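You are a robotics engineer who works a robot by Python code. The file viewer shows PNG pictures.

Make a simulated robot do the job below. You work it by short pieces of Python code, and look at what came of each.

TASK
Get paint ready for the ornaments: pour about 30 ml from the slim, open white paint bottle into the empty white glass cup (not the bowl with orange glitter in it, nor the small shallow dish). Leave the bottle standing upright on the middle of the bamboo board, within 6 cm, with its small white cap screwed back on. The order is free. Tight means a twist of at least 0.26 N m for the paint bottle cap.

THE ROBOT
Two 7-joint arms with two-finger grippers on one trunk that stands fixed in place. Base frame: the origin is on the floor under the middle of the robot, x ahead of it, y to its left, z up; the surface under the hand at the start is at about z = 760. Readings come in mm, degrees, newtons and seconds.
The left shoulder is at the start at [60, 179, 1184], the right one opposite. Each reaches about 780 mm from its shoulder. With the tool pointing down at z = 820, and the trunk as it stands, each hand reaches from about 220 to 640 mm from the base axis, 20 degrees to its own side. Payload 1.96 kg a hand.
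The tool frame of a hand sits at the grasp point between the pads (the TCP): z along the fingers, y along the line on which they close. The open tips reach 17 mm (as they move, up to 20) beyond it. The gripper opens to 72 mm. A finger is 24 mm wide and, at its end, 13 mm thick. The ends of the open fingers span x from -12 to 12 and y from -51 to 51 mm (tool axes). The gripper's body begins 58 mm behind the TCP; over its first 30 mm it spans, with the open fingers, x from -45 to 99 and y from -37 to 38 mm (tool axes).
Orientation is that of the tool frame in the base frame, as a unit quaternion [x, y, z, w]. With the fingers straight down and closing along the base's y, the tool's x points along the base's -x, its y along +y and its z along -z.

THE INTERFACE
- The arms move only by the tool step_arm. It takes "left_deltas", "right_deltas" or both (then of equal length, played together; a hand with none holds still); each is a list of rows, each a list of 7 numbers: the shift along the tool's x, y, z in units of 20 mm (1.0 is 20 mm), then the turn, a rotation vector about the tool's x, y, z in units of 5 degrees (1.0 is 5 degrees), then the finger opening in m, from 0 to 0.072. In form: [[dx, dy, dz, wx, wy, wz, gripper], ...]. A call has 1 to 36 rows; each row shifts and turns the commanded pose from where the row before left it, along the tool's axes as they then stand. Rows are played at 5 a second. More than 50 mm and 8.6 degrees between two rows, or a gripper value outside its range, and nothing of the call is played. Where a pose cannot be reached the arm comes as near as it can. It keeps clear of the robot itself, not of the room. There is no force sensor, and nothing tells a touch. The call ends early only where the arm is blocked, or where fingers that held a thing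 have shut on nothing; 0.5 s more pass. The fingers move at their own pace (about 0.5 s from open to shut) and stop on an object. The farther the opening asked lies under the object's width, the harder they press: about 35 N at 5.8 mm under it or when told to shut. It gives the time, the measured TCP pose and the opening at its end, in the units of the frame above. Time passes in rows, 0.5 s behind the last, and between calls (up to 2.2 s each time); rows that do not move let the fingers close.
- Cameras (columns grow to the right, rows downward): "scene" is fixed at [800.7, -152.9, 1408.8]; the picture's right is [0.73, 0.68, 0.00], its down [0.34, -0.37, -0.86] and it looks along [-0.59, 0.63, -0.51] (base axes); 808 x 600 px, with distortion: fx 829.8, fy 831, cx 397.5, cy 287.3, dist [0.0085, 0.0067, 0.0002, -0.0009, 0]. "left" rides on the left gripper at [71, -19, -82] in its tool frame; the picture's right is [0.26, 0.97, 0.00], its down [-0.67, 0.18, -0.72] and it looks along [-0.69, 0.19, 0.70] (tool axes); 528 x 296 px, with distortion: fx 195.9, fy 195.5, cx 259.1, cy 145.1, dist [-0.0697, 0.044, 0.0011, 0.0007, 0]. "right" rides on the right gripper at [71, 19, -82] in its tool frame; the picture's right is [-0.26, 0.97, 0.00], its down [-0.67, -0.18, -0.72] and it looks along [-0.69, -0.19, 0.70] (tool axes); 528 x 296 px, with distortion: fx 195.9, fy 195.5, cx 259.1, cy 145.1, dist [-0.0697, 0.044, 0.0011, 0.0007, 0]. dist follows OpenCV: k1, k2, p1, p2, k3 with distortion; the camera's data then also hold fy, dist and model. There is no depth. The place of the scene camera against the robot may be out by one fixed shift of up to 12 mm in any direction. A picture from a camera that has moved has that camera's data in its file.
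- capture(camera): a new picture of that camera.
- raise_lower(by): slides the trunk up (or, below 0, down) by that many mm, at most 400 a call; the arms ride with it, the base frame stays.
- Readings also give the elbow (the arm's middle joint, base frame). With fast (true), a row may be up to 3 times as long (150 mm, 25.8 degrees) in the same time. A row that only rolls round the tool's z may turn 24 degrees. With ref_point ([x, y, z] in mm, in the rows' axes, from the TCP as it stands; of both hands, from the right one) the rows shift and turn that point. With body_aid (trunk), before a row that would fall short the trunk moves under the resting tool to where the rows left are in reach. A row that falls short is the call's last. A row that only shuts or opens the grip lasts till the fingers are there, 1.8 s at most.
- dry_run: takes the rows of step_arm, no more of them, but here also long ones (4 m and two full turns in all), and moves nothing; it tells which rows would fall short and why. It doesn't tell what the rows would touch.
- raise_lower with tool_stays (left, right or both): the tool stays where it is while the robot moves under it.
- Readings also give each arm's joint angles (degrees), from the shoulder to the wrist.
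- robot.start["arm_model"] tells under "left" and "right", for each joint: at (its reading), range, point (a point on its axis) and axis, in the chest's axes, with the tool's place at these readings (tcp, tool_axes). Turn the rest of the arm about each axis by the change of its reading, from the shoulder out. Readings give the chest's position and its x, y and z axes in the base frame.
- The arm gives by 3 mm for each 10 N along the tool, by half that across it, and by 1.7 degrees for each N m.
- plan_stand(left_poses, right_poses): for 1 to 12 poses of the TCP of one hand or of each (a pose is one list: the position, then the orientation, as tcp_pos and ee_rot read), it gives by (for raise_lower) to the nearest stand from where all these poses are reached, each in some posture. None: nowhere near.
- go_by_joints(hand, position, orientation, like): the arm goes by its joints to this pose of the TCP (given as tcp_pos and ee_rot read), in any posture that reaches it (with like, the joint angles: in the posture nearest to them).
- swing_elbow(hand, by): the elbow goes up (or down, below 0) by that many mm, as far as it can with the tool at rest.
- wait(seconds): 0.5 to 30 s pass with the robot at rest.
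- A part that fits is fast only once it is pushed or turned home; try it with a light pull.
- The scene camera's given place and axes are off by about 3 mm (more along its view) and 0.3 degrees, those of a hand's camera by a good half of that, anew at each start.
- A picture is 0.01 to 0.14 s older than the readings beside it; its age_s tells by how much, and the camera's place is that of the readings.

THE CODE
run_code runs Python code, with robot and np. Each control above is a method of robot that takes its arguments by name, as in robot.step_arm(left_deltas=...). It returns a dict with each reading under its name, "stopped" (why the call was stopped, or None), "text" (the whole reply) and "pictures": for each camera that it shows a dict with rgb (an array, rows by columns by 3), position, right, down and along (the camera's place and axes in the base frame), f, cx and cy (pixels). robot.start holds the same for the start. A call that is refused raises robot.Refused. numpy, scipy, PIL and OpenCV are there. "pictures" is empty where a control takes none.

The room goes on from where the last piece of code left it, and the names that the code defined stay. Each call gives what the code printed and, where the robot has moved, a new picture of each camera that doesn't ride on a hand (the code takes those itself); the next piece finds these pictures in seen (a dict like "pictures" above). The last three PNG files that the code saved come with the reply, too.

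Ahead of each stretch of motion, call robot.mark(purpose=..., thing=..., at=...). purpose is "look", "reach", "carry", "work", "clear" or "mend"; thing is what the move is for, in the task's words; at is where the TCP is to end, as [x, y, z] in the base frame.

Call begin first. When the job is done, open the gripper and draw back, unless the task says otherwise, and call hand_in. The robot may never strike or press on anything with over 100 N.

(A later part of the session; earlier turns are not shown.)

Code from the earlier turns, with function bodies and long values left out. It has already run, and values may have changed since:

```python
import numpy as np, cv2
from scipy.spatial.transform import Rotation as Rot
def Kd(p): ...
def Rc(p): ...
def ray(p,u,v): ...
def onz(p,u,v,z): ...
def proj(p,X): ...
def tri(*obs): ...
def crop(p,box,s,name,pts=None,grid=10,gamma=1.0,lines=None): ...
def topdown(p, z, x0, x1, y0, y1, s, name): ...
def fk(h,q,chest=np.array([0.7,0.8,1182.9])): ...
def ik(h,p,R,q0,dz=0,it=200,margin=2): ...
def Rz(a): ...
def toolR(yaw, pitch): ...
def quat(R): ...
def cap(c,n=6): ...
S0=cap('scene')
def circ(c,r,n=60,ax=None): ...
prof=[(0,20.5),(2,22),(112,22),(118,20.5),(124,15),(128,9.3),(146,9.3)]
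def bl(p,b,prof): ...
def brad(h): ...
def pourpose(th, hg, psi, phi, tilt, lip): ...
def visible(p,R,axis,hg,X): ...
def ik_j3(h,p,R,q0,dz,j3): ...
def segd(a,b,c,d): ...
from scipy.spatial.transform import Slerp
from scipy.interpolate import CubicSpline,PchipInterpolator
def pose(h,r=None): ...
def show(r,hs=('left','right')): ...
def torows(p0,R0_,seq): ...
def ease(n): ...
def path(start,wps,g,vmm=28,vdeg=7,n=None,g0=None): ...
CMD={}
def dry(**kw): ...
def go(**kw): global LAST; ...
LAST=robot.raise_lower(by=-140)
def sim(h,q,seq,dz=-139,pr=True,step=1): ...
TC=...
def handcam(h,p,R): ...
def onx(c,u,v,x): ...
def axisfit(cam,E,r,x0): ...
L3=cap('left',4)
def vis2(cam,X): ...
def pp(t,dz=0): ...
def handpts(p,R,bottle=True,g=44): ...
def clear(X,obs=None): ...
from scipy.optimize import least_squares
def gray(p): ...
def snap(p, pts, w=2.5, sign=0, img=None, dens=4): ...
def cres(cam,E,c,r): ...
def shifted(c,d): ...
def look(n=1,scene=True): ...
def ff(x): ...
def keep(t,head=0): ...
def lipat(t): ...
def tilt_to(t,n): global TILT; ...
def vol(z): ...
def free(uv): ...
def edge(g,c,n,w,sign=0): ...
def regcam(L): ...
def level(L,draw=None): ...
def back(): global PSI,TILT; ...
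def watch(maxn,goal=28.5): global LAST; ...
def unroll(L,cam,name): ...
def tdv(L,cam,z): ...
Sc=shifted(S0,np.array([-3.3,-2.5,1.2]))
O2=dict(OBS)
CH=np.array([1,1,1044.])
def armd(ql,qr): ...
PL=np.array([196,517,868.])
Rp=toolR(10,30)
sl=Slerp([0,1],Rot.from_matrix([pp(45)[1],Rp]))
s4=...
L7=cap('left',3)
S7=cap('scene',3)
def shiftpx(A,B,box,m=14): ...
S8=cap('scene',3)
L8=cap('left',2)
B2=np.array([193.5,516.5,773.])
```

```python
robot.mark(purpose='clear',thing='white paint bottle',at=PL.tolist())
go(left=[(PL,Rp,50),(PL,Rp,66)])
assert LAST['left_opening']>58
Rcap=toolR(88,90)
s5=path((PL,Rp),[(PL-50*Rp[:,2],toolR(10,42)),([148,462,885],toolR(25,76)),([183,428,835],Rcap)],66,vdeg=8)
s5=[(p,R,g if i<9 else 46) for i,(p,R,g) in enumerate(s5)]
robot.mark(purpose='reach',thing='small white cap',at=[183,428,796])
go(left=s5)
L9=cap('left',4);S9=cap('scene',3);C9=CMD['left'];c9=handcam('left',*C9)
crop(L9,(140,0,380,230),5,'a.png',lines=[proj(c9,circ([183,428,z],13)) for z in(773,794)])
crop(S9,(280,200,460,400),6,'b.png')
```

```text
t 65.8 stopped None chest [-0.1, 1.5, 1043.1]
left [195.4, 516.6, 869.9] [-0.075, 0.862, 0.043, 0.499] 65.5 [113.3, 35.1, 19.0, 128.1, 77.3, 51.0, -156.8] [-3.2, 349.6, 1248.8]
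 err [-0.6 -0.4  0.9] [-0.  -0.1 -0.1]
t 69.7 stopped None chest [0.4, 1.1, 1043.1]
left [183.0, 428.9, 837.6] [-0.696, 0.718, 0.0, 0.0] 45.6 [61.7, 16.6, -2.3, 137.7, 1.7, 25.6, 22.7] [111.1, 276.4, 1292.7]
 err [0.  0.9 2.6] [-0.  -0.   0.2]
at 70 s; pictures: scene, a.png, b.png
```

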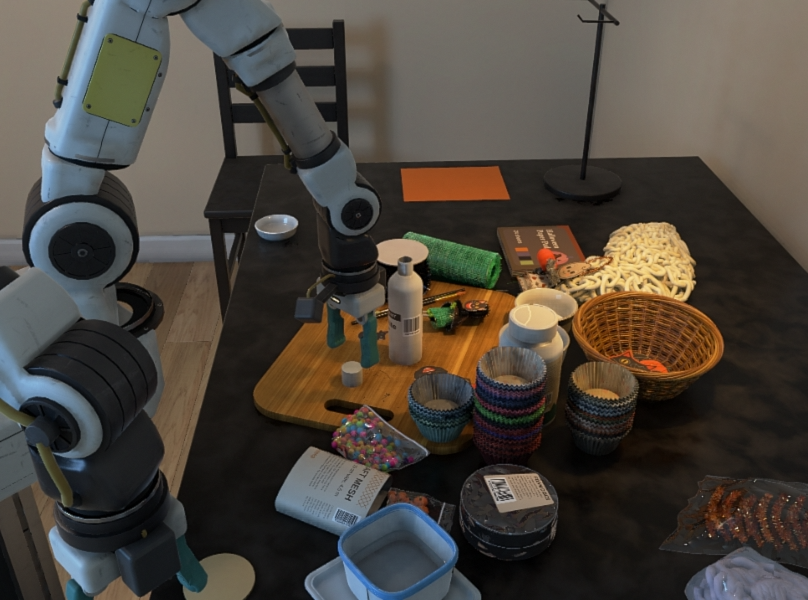

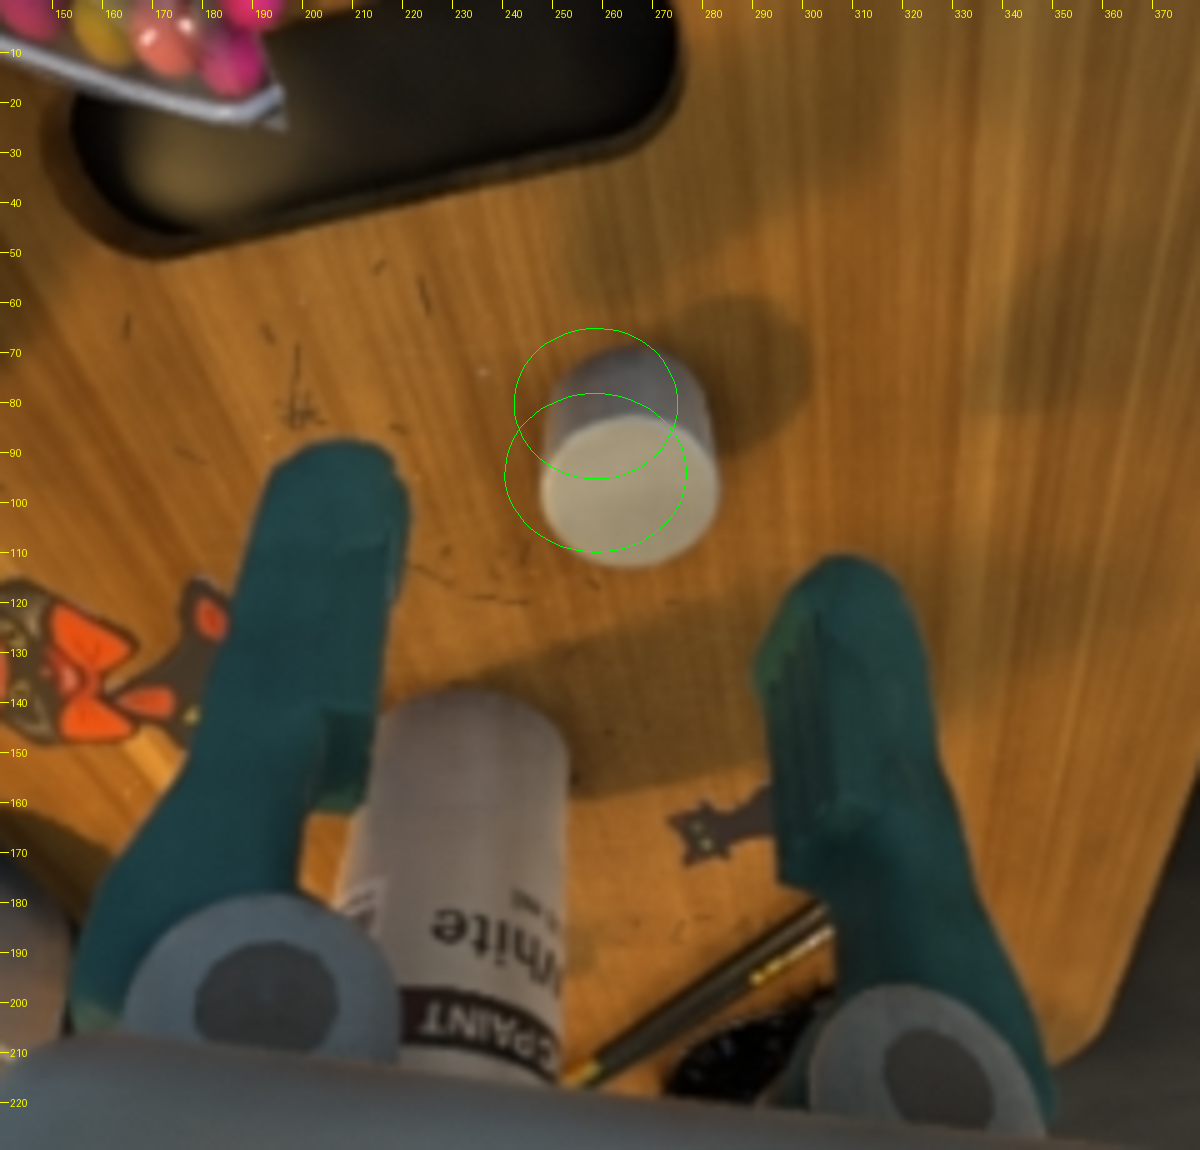

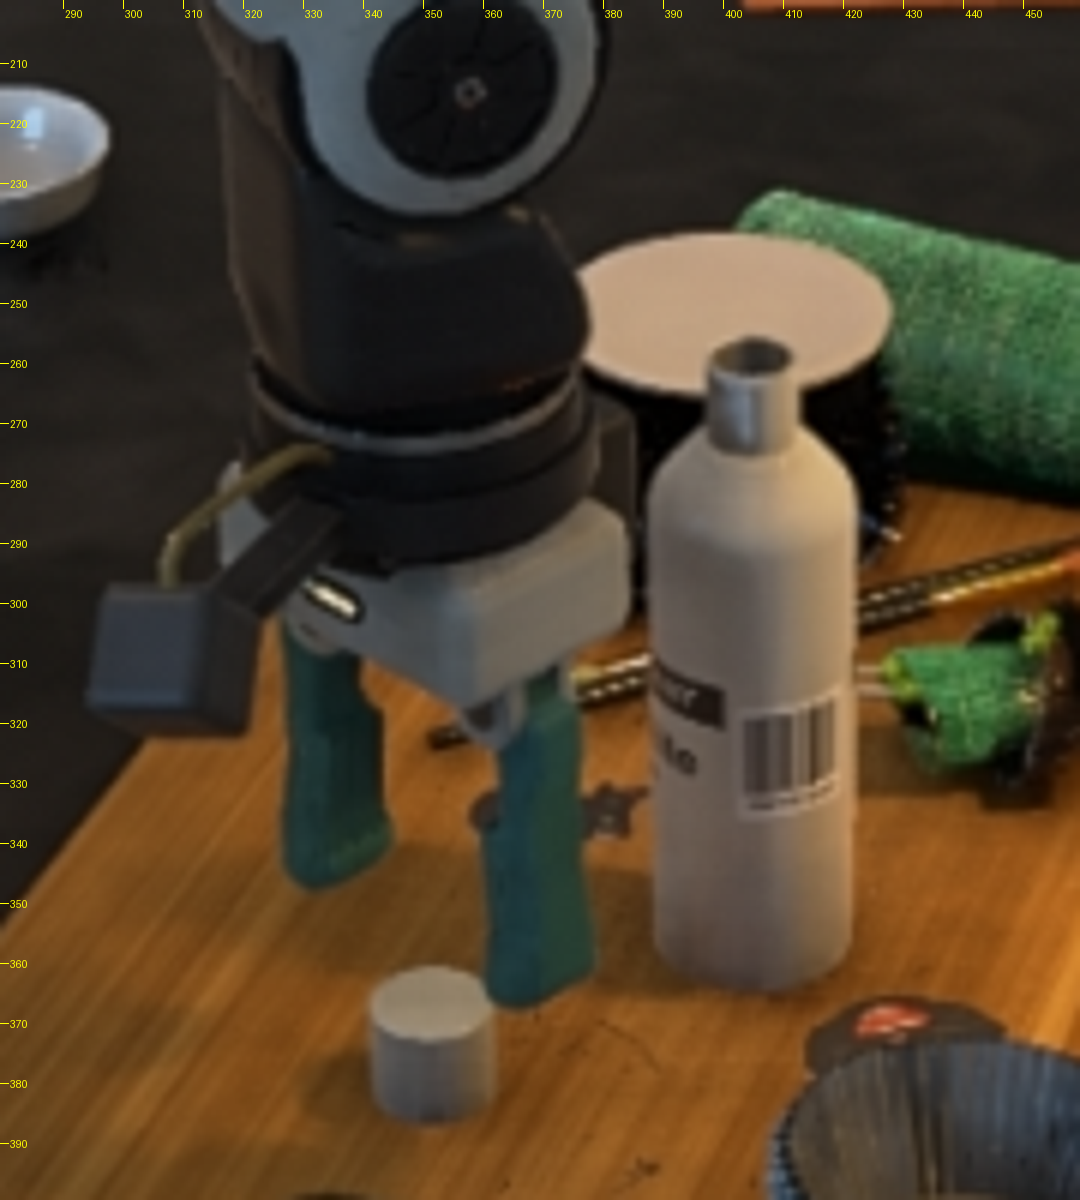

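```python
a=np.linspace(0,2*np.pi,13)
topL=snap(L9,np.c_[265.3+17.8*np.cos(a),97.7+15.2*np.sin(a)],img=L9['rgbf'][...,2],dens=2)
botL=snap(L9,[(250,78),(255,72),(264,68.7),(273,70.5),(279,76)],img=L9['rgbf'][...,2]-.4*L9['rgbf'][...,0],dens=2)
topS=snap(S9,np.c_[351.4+10.3*np.cos(a),366.7+6.2*np.sin(a)],w=1.5,img=S9['rgbf'][...,2]+S9['rgbf'][...,1],dens=1.5)
for zt in (790,792,794,796):
    s=least_squares(lambda x:np.r_[cres(c9,topL,[x[0],x[1],zt],x[2]),cres(c9,botL,[x[0],x[1],x[3]],x[2])],[179,430,13,773],loss='soft_l1',f_scale=.4)
    s2=least_squares(lambda x:cres(S0,topS,[x[0],x[1],zt],x[2]),[181,430,13],loss='soft_l1',f_scale=.4)
    print(zt,s.x.round(2).tolist(),np.std(s.fun).round(2),s2.x.round(2).tolist())
bb=snap(L9,[(217,142),(224,138.3),(234,137),(244,140),(251,146)],img=L9['rgbf'][...,2]-.4*L9['rgbf'][...,0],dens=2)
s=least_squares(lambda x:cres(c9,bb,[x[0],x[1],774],21.3),[193,516]);print(s.x)
print('cat',tri((c9,279,166.5),(S0,381,335.5)),'knot',tri((c9,198,82),(S0,387,394.3)))
crop(L9,(230,55,300,125),12,'a.png',pts=np.vstack([topL,botL]))
```

```text
790 [176.67, 432.18, 13.32, 768.4] 0.39 [179.02, 432.78, 13.03]
792 [177.03, 430.96, 13.11, 770.74] 0.39 [181.03, 430.89, 12.98]
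794 [177.4, 429.75, 12.9, 773.08] 0.39 [183.04, 429.0, 12.94]
796 [177.76, 428.53, 12.69, 775.42] 0.39 [185.05, 427.1, 12.9]
[191.2 513.9]
cat (array([132. , 536.1, 766.2]), [np.float64(0.9237718015656063), np.float64(0.9237718015652692)]) knot (array([231.3, 442.6, 768.2]), [np.float64(0.23817790178568052), np.float64(0.2381779017857378)])
at 70 s; pictures: a.png
```

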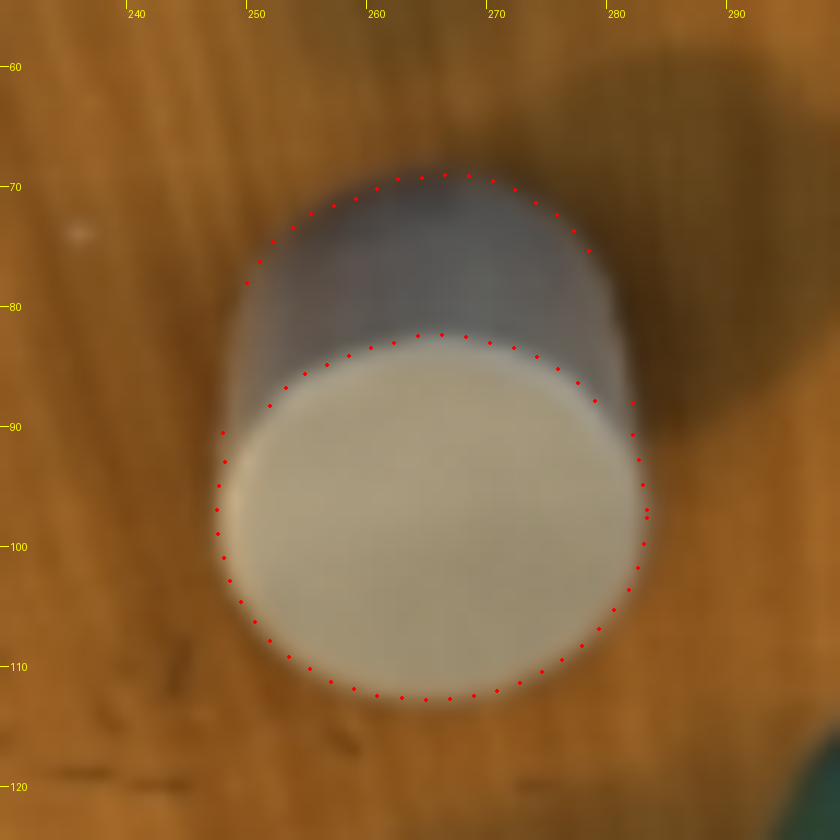

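```python
pc=np.array([177.3,430.2,795.5])
robot.mark(purpose='reach',thing='small white cap',at=pc.tolist())
go(left=path(CMD['left'],[(pc+[.5,0,20],Rcap),(pc,Rcap)],46,vmm=14)+[(pc,Rcap,32),(pc,Rcap,16)])
L10=cap('left',4);S10=cap('scene',3)
crop(L10,(190,60,330,190),8,'a.png',lines=[proj(TC['left'],circ([0,0,z],12.95)) for z in(2,23)])
crop(S10,(310,310,400,400),10,'b.png')
```

```text
t 72.3 stopped None chest [0.4, 1.3, 1043.1]
left [177.3, 431.0, 795.7] [-0.695, 0.719, -0.001, 0.0] 26.0 [63.3, 25.7, -1.9, 136.5, 2.9, 17.9, 20.2] [125.2, 310.3, 1274.9]
 err [0.  0.8 0.2] [-0.1 -0.1  0.1]
at 72 s; pictures: scene, a.png, b.png
```

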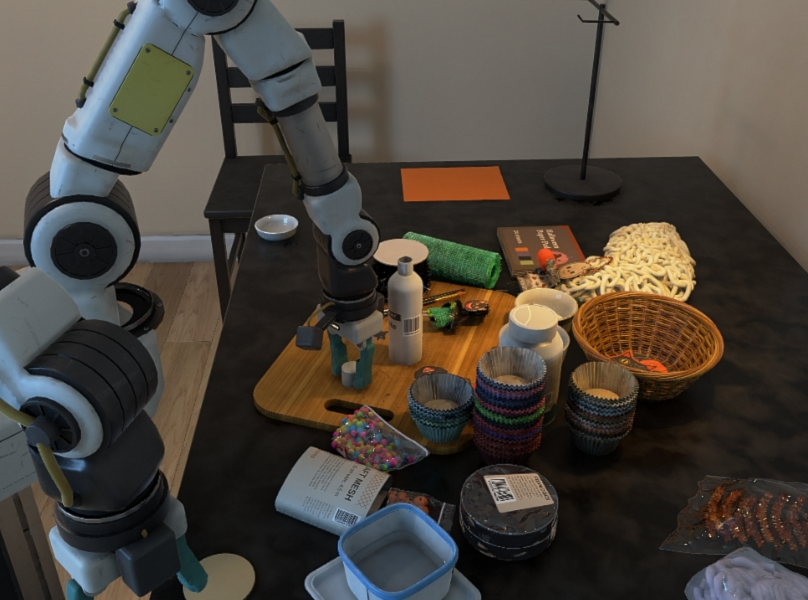

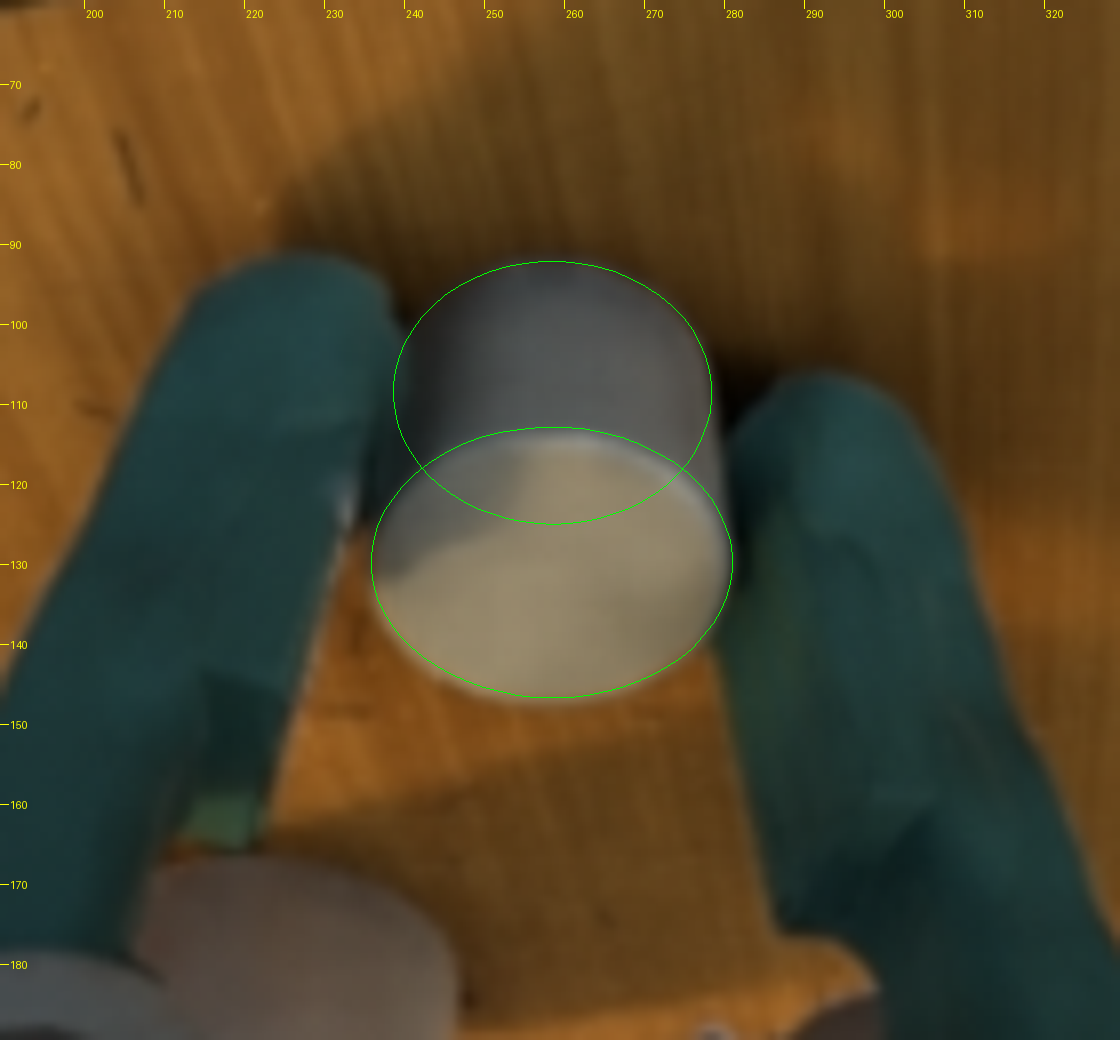

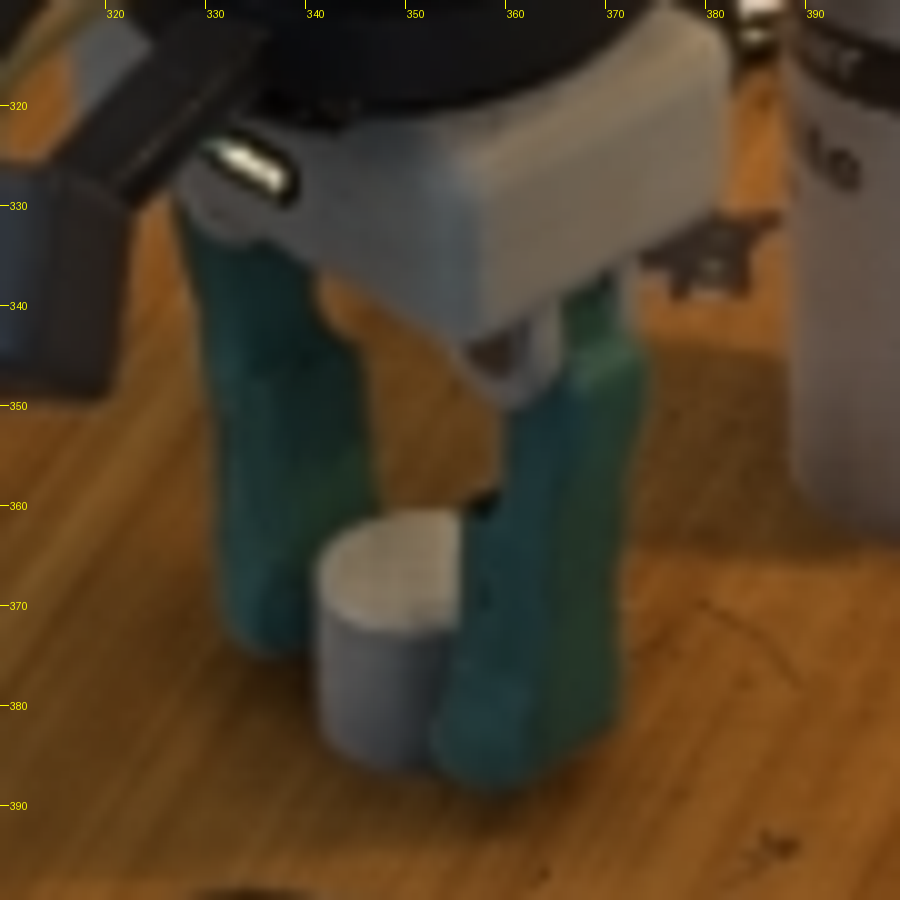

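```python
B2=np.array([192,515.5,773.]);YAW0=226
CMD['right']=pose('right');print(CMD['right'][0],LAST['right_joint angles'])
def Rd(y):return toolR(y,90)
def leftseq(n):
    ps=path(CMD['left'],[([177,428,870],Rcap),([180,445,938],Rcap),([186,480,951],Rcap),([*B2[:2],951],Rcap)],16,n=n)
    i0=next(i for i,s in enumerate(ps) if s[0][2]>878);e=np.r_[np.zeros(i0),ease(n-i0)]
    return [(p,Rd(88+(YAW0-88)*k),g) for (p,R,g),k in zip(ps,e)]
O3=dict(O2);O3['beads']=(280,365,60,800);O3['mesh']=(300,285,65,800)
for yaw,pit,mid in((92,22,([330,250,915],toolR(50,55))),(96,22,([350,250,915],toolR(70,55))),(88,22,([330,250,915],toolR(35,50)))):
    Rr=toolR(yaw,pit);pr=np.array([*B2[:2],842])-4*Rr[:,2]
    sr=path(CMD['right'],[mid,(pr-110*Rr[:,2]+[12,0,-5],Rr),(pr-55*Rr[:,2],Rr)],72,vmm=30,vdeg=7.5);n=len(sr)
    n=max(n,28);sr=path(CMD['right'],[mid,(pr-110*Rr[:,2]+[12,0,-5],Rr),(pr-55*Rr[:,2],Rr)],72,n=n);slf=leftseq(n)
    sr2=path(sr[-1][:2],[(pr,Rr)],72,vmm=20)
    Qr,w=sim('right',LAST['right_joint angles'],sr+sr2,pr=False);Ql,w2=sim('left',LAST['left_joint angles'],slf+[slf[-1]]*len(sr2),pr=False)
    print(yaw,n,w,w2)
    for i in list(range(0,len(Qr),3))+[-1]:print(Qr[i].round(),fk('right',Qr[i],CH)[2][3].round(),Ql[i].round(),armd(Ql[i],Qr[i]),clear(handpts(*(sr+sr2)[i][:2],False,72),O3)[0])
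    try: dry(left=slf+[slf[-1]]*len(sr2),right=sr+sr2)
    except Exception as ex: print(ex)
```

```text
[402.5   8.6 928.9] [-32.8, 19.9, -4.7, 109.1, 1.9, 51.2, 27.1]
92 28 0.0009471378931476654 0.00030870718115638153
[-33.  20.  -4. 109.   2.  51.  27.] [ 166. -113. 1286.] [ 63.  26.  -2. 136.   3.  18.  21.] 346 ('box', 150)
[-38.  20.  -1. 109.  -0.  43.  27.] [ 159. -104. 1286.] [ 62.  21.  -3. 137.   2.  22.  21.] 317 ('box', 121)
[-44.  21.   1. 110.  -5.  33.  27.] [ 152.  -90. 1284.] [ 62.  15.  -3. 138.   2.  27.  22.] 270 ('box', 106)
[-51.  23.   2. 109. -12.  23.  28.] [ 146.  -71. 1279.] [ 62.  10.  -3. 138.   1.  32.  22.] 226 ('box', 96)
[-60.  27.  -2. 108. -21.  13.  31.] [ 136.  -47. 1270.] [ 60.   5.  -5. 137.   1.  38.  36.] 187 ('box', 85)
[-64.  31.  -2. 108. -25.  -1.  29.] [ 134.  -29. 1259.] [ 59.   2.  -6. 134.   0.  44.  64.] 165 ('box', 79)
[-68.  36.  -2. 107. -26. -16.  25.] [ 132.   -7. 1243.] [ 59.   2.  -7. 130.   0.  48.  91.] 143 ('beads', 76)
[-69.  44.   0. 101. -31. -30.  21.] [ 137.   20. 1213.] [ 59.   5.  -8. 124.   1.  51. 117.] 123 ('mesh', 42)
[-70.  55.   2.  87. -36. -34.  21.] [ 142.   48. 1170.] [ 58.  10. -11. 118.   2.  52. 142.] 106 ('mesh', 16)
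[-71.  61.   3.  78. -36. -29.  23.] [ 140.   61. 1145.] [ 57.  13. -12. 115.   3.  53. 155.] 103 ('beads', 6)
[-71.  67.   4.  67. -40. -25.  26.] [ 141.   71. 1117.] [ 57.  13. -12. 115.   3.  53. 155.] 101 ('beads', -4)
[-71.  75.   7.  54. -47. -20.  31.] [ 141.   78. 1083.] [ 57.  13. -12. 115.   3.  53. 155.] 101 ('beads', -5)
[-71.  75.   7.  54. -47. -20.  31.] [ 141.   78. 1083.] [ 57.  13. -12. 115.   3.  53. 155.] 101 ('beads', -5)
every row is in reach
96 28 0.0009884003490504812 0.00030870718115638153
[-33.  20.  -4. 109.   2.  51.  27.] [ 167. -113. 1286.] [ 63.  26.  -2. 136.   3.  18.  21.] 346 ('box', 151)
[-35.  20.  -1. 109.   2.  44.  20.] [ 163. -107. 1286.] [ 62.  21.  -3. 137.   2.  22.  21.] 329 ('box', 126)
[-36.  21.   4. 109.   1.  35.  11.] [ 163. -100. 1283.] [ 62.  15.  -3. 138.   2.  27.  22.] 297 ('box', 110)
[-36.  24.  10. 108.   1.  26.   0.] [ 168.  -91. 1278.] [ 62.  10.  -3. 138.   1.  32.  22.] 270 ('box', 98)
[-35.  28.  18. 106.   0.  17. -11.] [ 182.  -81. 1267.] [ 60.   5.  -5. 137.   1.  38.  36.] 250 ('box', 85)
[-30.  35.  28. 103.  -1.   9. -23.] [ 207.  -75. 1248.] [ 59.   2.  -6. 134.   0.  44.  64.] 234 ('box', 82)
[-26.  45.  40. 103.  -5.  -3. -29.] [ 237.  -67. 1218.] [ 59.   2.  -7. 130.   0.  48.  91.] 177 ('mesh', 80)
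[-27.  58.  49.  99. -14. -13. -34.] [ 264.  -47. 1167.] [ 59.   5.  -8. 124.   1.  51. 117.] 134 ('mesh', 48)
[-32.  74.  54.  86. -25. -13. -38.] [ 269.  -14. 1101.] [ 58.  10. -11. 118.   2.  52. 142.] 108 ('beads', 17)
[-39.  78.  54.  75. -25. -11. -38.] [ 251.   11. 1081.] [ 57.  13. -12. 115.   3.  53. 155.] 103 ('beads', 6)
[-44.  83.  55.  65. -27.  -7. -38.] [ 236.   28. 1057.] [ 57.  13. -12. 115.   3.  53. 155.] 101 ('beads', -4)
[-49.  90.  60.  52. -31.  -1. -40.] [ 214.   44. 1027.] [ 57.  13. -12. 115.   3.  53. 155.] 101 ('beads', -11)
[-49.  90.  60.  52. -31.  -1. -40.] [ 214.   44. 1027.] [ 57.  13. -12. 115.   3.  53. 155.] 101 ('beads', -11)
every row is in reach
88 28 0.0006795865392173077 0.00030870718115638153
[-33.  20.  -4. 109.   2.  51.  27.] [ 166. -112. 1286.] [ 63.  26.  -2. 136.   3.  18.  21.] 346 ('box', 150)
[-40.  20.  -2. 110.  -2.  42.  32.] [ 156. -101. 1287.] [ 62.  21.  -3. 137.   2.  22.  21.] 309 ('box', 119)
[-50.  21.  -3. 111. -12.  31.  41.] [ 144.  -81. 1284.] [ 62.  15.  -3. 138.   2.  27.  22.] 251 ('box', 101)
[-64.  24.  -9. 110. -26.  21.  54.] [ 126.  -53. 1276.] [ 62.  10.  -3. 138.   1.  32.  22.] 195 ('box', 94)
[-86.  31. -25. 108. -42.  12.  72.] [  87.  -15. 1260.] [ 60.   5.  -5. 137.   1.  38.  36.] 137 ('box', 85)
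[-102.   39.  -41.  109.  -43.   -8.   76.] [  41.   13. 1236.] [ 59.   2.  -6. 134.   0.  44.  64.] 99 ('box', 81)
[-112.   50.  -50.  109.  -33.  -27.   68.] [   1.   36. 1201.] [ 59.   2.  -7. 130.   0.  48.  91.] 64 ('mesh', 76)
[-113.   59.  -51.  103.  -25.  -41.   61.] [ -10.   56. 1164.] [ 59.   5.  -8. 124.   1.  51. 117.] 41 ('mesh', 45)
[-108.   68.  -48.   90.  -24.  -46.   58.] [   3.   75. 1124.] [ 58.  10. -11. 118.   2.  52. 142.] 19 ('mesh', 20)
[-105.   73.  -47.   79.  -24.  -41.   60.] [  13.   83. 1103.] [ 57.  13. -12. 115.   3.  53. 155.] 8 ('beads', 8)
[-102.   77.  -46.   69.  -25.  -36.   63.] [  29.   89. 1082.] [ 57.  13. -12. 115.   3.  53. 155.] 8 ('beads', -3)
[-97.  82. -44.  56. -28. -31.  66.] [  49.   93. 1057.] [ 57.  13. -12. 115.   3.  53. 155.] 17 ('beads', 0)
[-97.  82. -44.  56. -28. -31.  66.] [  49.   93. 1057.] [ 57.  13. -12. 115.   3.  53. 155.] 17 ('beads', 0)
every row is in reach
at 72 s; pictures: scene
```

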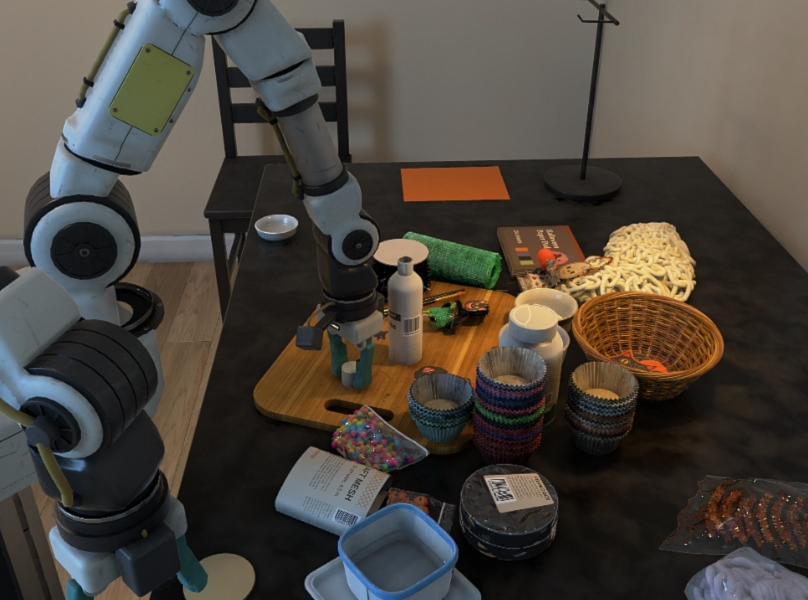

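```python
def handptsR(p,R,g=72):
    X=handpts(p,R,False,g);T=(X-p)@R;return X[~((T[:,0]>65)&(T[:,1]<-1))]
Rr=toolR(95,22);pr=np.array([*B2[:2],843])-4*Rr[:,2]
n=26
sr=path(CMD['right'],[([350,250,918],toolR(70,55)),(pr-110*Rr[:,2]+[12,0,0],Rr),(pr-55*Rr[:,2],Rr)],72,n=n);slf=leftseq(n)
print([clear(handptsR(p,R),O3)[0] for p,R,g in sr],clear(handptsR(pr,Rr),O3),handptsR(pr,Rr)[:,2].min())
print([round(np.linalg.norm(handptsR(*a[:2])[:,None]-handpts(*b[:2],False,26)[None],axis=2).min()) for a,b in zip(sr,slf)])
r=dry(left=slf,right=sr)
assert r['text']=='every row is in reach'
robot.mark(purpose='carry',thing='small white cap to the bottle neck, the other hand coming to hold the bottle',at=[*B2[:2].tolist(),951])
go(left=slf,right=sr)
L11=cap('left',4);R11=cap('right',4);S11=cap('scene',3);C11=dict(CMD)
cl=handcam('left',*CMD['left']);cr=handcam('right',*CMD['right'])
prof=[(0,20.5),(2,22),(109,22),(128,9.6),(146,9.6)]
crop(L11,(190,20,330,170),7,'a.png',lines=[proj(TC['left'],circ([0,0,z],12.95)) for z in(2,23)]+bl(cl,B2,prof))
crop(R11,(150,0,390,230),5,'b.png',lines=bl(cr,B2,prof)+[proj(cr,circ([*B2[:2],z],12.95)) for z in(928,949)])
crop(S11,(340,180,460,320),8,'c.png')
```

```text
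[('box', 151), ('box', 144), ('box', 134), ('box', 124), ('box', 117), ('box', 112), ('box', 110), ('box', 106), ('box', 102), ('box', 94), ('box', 89), ('box', 88), ('box', 88), ('box', 87), ('box', 85), ('box', 82), ('box', 84), ('mesh', 84), ('stack3', 73), ('stack3', 60), ('mesh', 46), ('mesh', 33), ('mesh', 30), ('beads', 24), ('beads', 20), ('beads', 18)] [('bottle', 12), ('beads', 15), ('neck', 24)] 786.7964247723996
[319, 312, 297, 278, 260, 242, 225, 208, 193, 176, 158, 141, 126, 111, 104, 89, 77, 82, 70, 64, 59, 56, 59, 63, 65, 63]
every row is in reach
Traceback (most recent call last):
  File "code48", line 12, in <module>
    go(left=slf,right=sr)
    ~~^^^^^^^^^^^^^^^^^^^
  File "code11", line 28, in go
    r=robot.step_arm(**{h+'_deltas':torows(*CMD[h],s) for h,s in kw.items()});LAST=r
Refused: row 13 steps farther than a row can; nothing moved
at 72 s; pictures: scene
```

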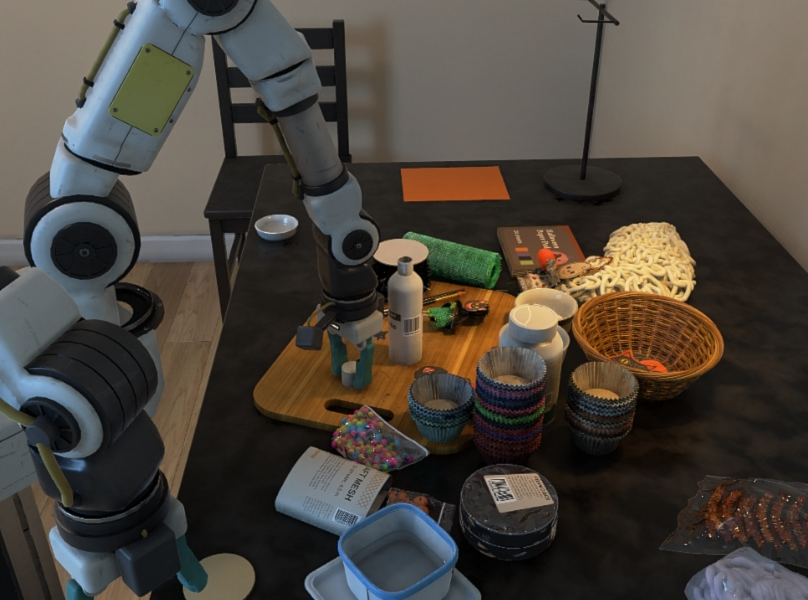

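```python
def leftseq(n):
    P_=PchipInterpolator([0,1,5,10,16,n-1,n],[CMD['left'][0],CMD['left'][0]+[0,0,6],[177,428,880],[180,443,944],[187,485,951],[*(B2[:2]-[.1,.8]),951],[*B2[:2],951]])
    e=np.r_[np.zeros(5),ease(n-5)]
    return [(P_(i+1),Rd(88+(YAW0-88)*e[i]),16) for i in range(n)]
slf=leftseq(n)
for h,s in(('left',slf),('right',sr)):
    rr=np.array(torows(*CMD[h],s));print(h,np.linalg.norm(rr[:,:3],axis=1).max()*20,np.linalg.norm(rr[:,3:6],axis=1).max()*5)
print([clear(handpts(p,R,False,26),O2)[0][1] for p,R,g in slf])
r=dry(left=slf,right=sr)
assert r['text']=='every row is in reach'
go(left=slf,right=sr)
L11=cap('left',4);R11=cap('right',4);S11=cap('scene',3);C11=dict(CMD)
cl=handcam('left',*CMD['left']);cr=handcam('right',*CMD['right'])
prof=[(0,20.5),(2,22),(109,22),(128,9.6),(146,9.6)]
crop(L11,(190,20,330,170),7,'a.png',lines=[proj(TC['left'],circ([0,0,z],12.95)) for z in(2,23)]+bl(cl,B2,prof))
crop(R11,(150,0,390,230),5,'b.png',lines=bl(cr,B2,prof)+[proj(cr,circ([*B2[:2],z],12.95)) for z in(928,949)])
crop(S11,(340,180,460,320),8,'c.png')
```

```text
left 23.424915978545116 7.666666666666691
right 27.632352324172672 6.300708481294135
[22, 22, 23, 36, 40, 49, 51, 47, 46, 42, 34, 25, 17, 12, 12, 12, 12, 12, 12, 12, 12, 12, 12, 13, 13, 14]
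every row is in reach
t 78.6 stopped None chest [1.1, 3.8, 1042.0]
left [188.7, 517.0, 950.9] [0.922, 0.388, 0.001, 0.001] 26.0 [61.3, 11.6, -8.2, 115.4, 2.3, 53.1, 155.0] [97.9, 257.0, 1301.5]
right [196.1, 459.2, 863.1] [0.611, -0.56, -0.413, -0.379] 72.1 [-40.1, 75.1, 50.6, 77.6, -24.4, -13.9, -34.3] [247.5, 12.9, 1089.8]
 err [-3.3  1.5 -0.1] [-0.1 -0.2 -0.4]
 err [-0.7 -1.8 -2. ] [ 0.1 -0.  -0. ]
at 79 s; pictures: scene, a.png, b.png, c.png
```

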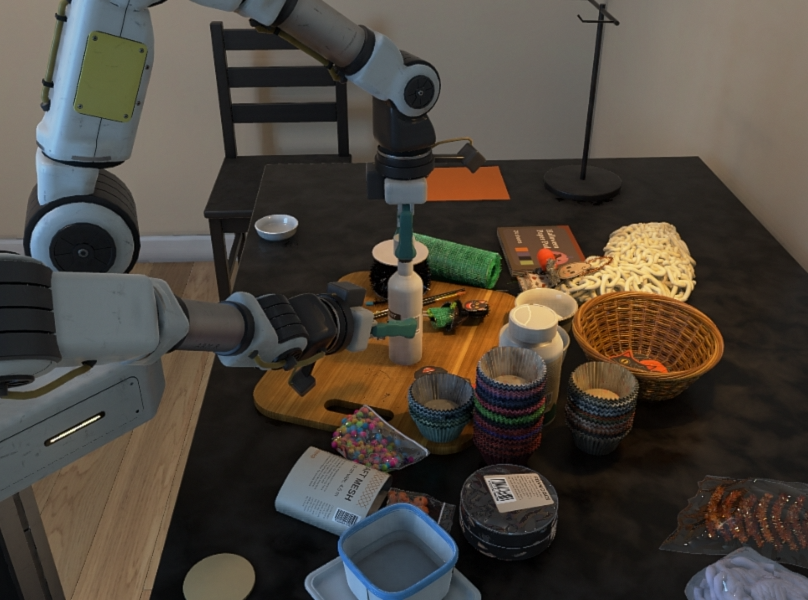

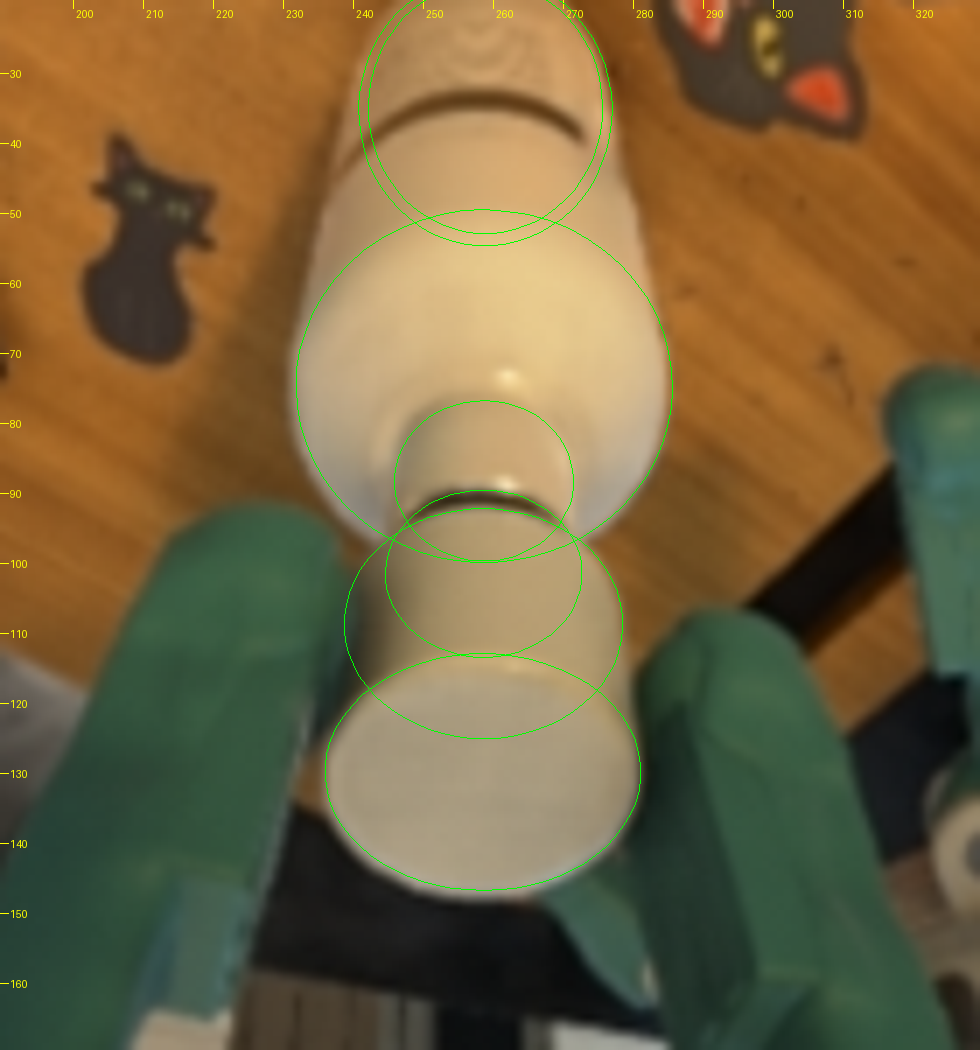

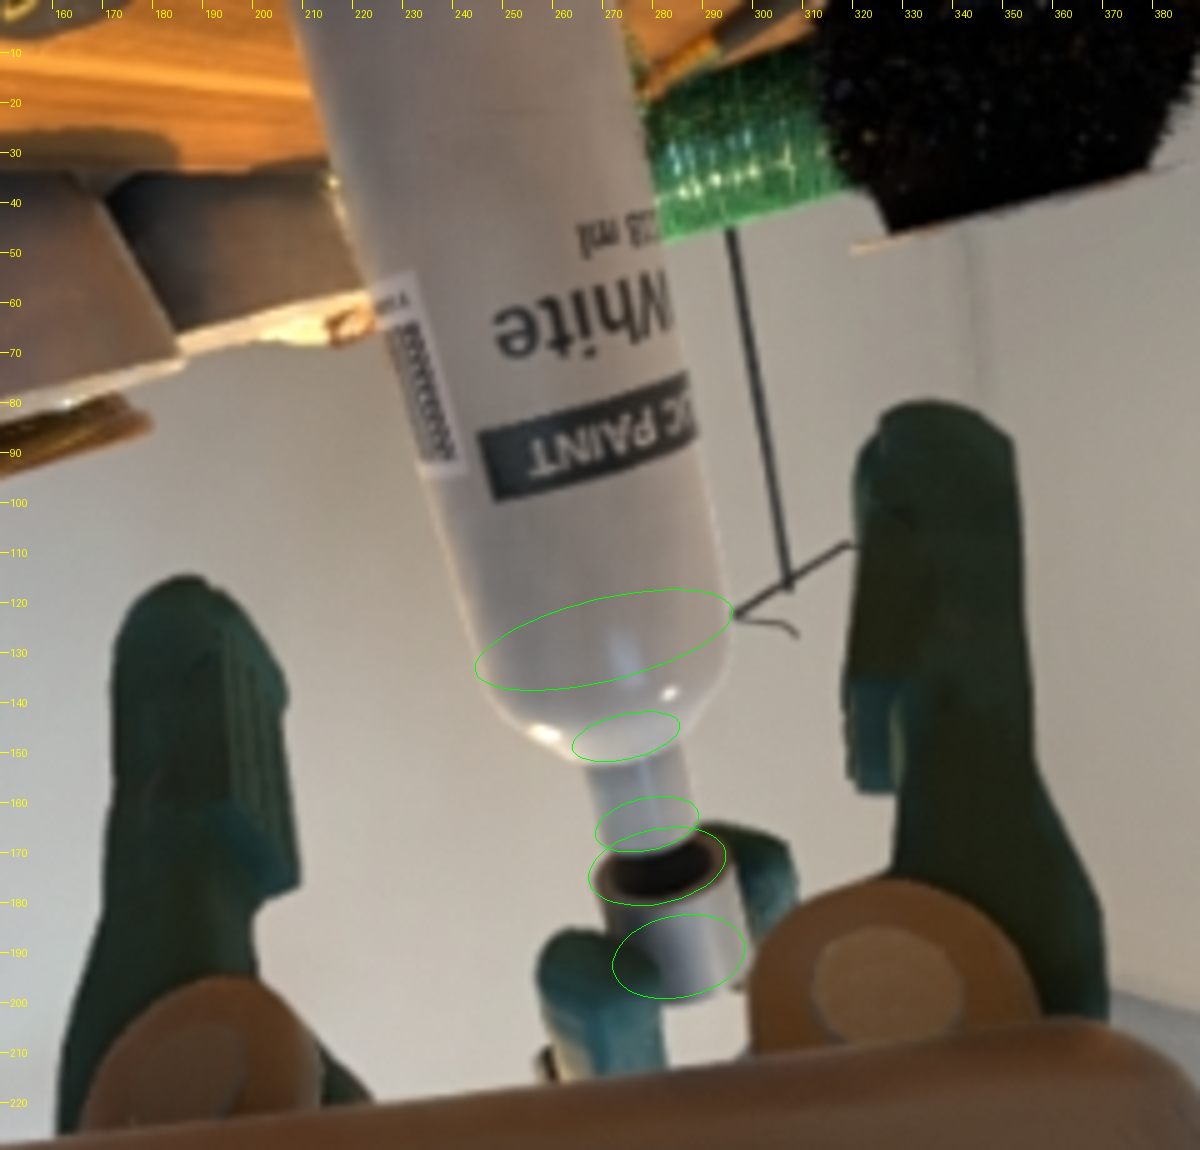

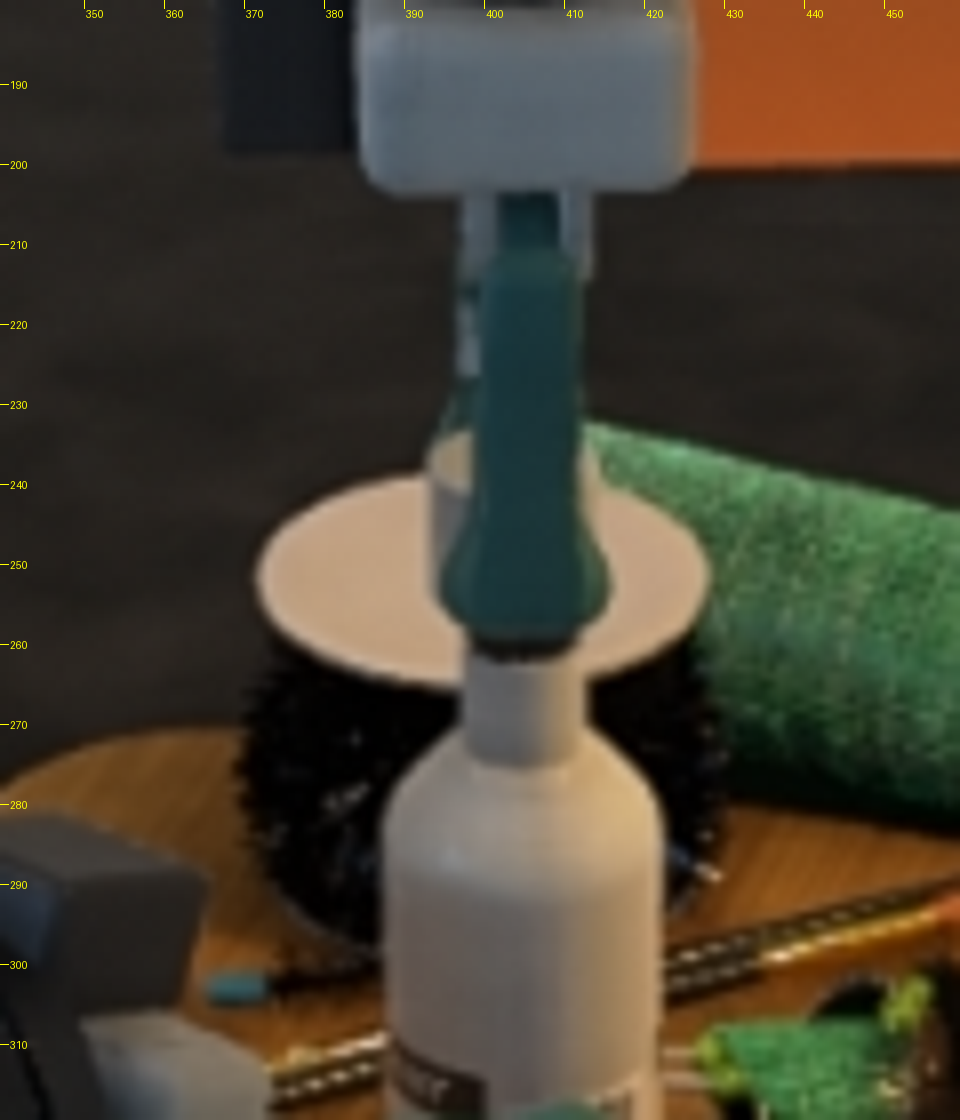

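```python
robot.mark(purpose='reach',thing='white paint bottle (hold it against turning)',at=pr.round().tolist())
s=path(CMD['right'],[(pr,Rr)],72,vmm=18)+[(pr,Rr,52),(pr,Rr,33)]
r=dry(right=s);assert r['text']=='every row is in reach'
go(right=s);show(LAST)
def three(n=4):
    global LL,RR,SS
    LL=cap('left',n);RR=cap('right',n);SS=cap('scene',n)
    cl=handcam('left',*CMD['left']);cr=handcam('right',*CMD['right']);p=CMD['left'][0]
    crop(LL,(200,40,320,170),8,'a.png',lines=[proj(TC['left'],circ([0,0,z],12.95)) for z in(2,23)]+bl(cl,B2,prof[2:]))
    crop(RR,(200,60,340,230),7,'b.png',lines=bl(cr,B2,prof[2:])+[proj(cr,circ(p-[0,0,z],12.95)) for z in(2,23)])
    crop(SS,(350,200,450,370),7,'c.png')
    return LL,RR,SS
L12,R12,S12=three()
print('bottle shift',shiftpx(S11,S12,(408,264,425,290)),shiftpx(L11,L12,(225,45,292,88)))
```

```text
every row is in reach
t 81.6 stopped None chest [1.0, 3.8, 1042.0]
right [190.7, 509.3, 843.1] [0.612, -0.56, -0.411, -0.378] 41.3 [-49.3, 86.9, 55.5, 55.2, -30.1, -4.6, -34.8] [216.6, 42.4, 1040.5]
 err [-1.6 -2.5 -1.4] [-0.1 -0.1 -0. ]
t 81.6 stopped None chest [1.0, 3.8, 1042.0]
left [188.6, 516.9, 951.0] [0.922, 0.388, 0.001, 0.001] 26.0 [61.3, 11.6, -8.2, 115.4, 2.3, 53.1, 155.0] [97.9, 257.0, 1301.5]
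right [190.7, 509.3, 843.1] [0.612, -0.56, -0.411, -0.378] 41.3 [-49.3, 86.9, 55.5, 55.2, -30.1, -4.6, -34.8] [216.6, 42.4, 1040.5]
bottle shift (0.0, 0.25, 0.998) (1.0, 1.0, 0.979)
at 82 s; pictures: scene, a.png, b.png, c.png
```

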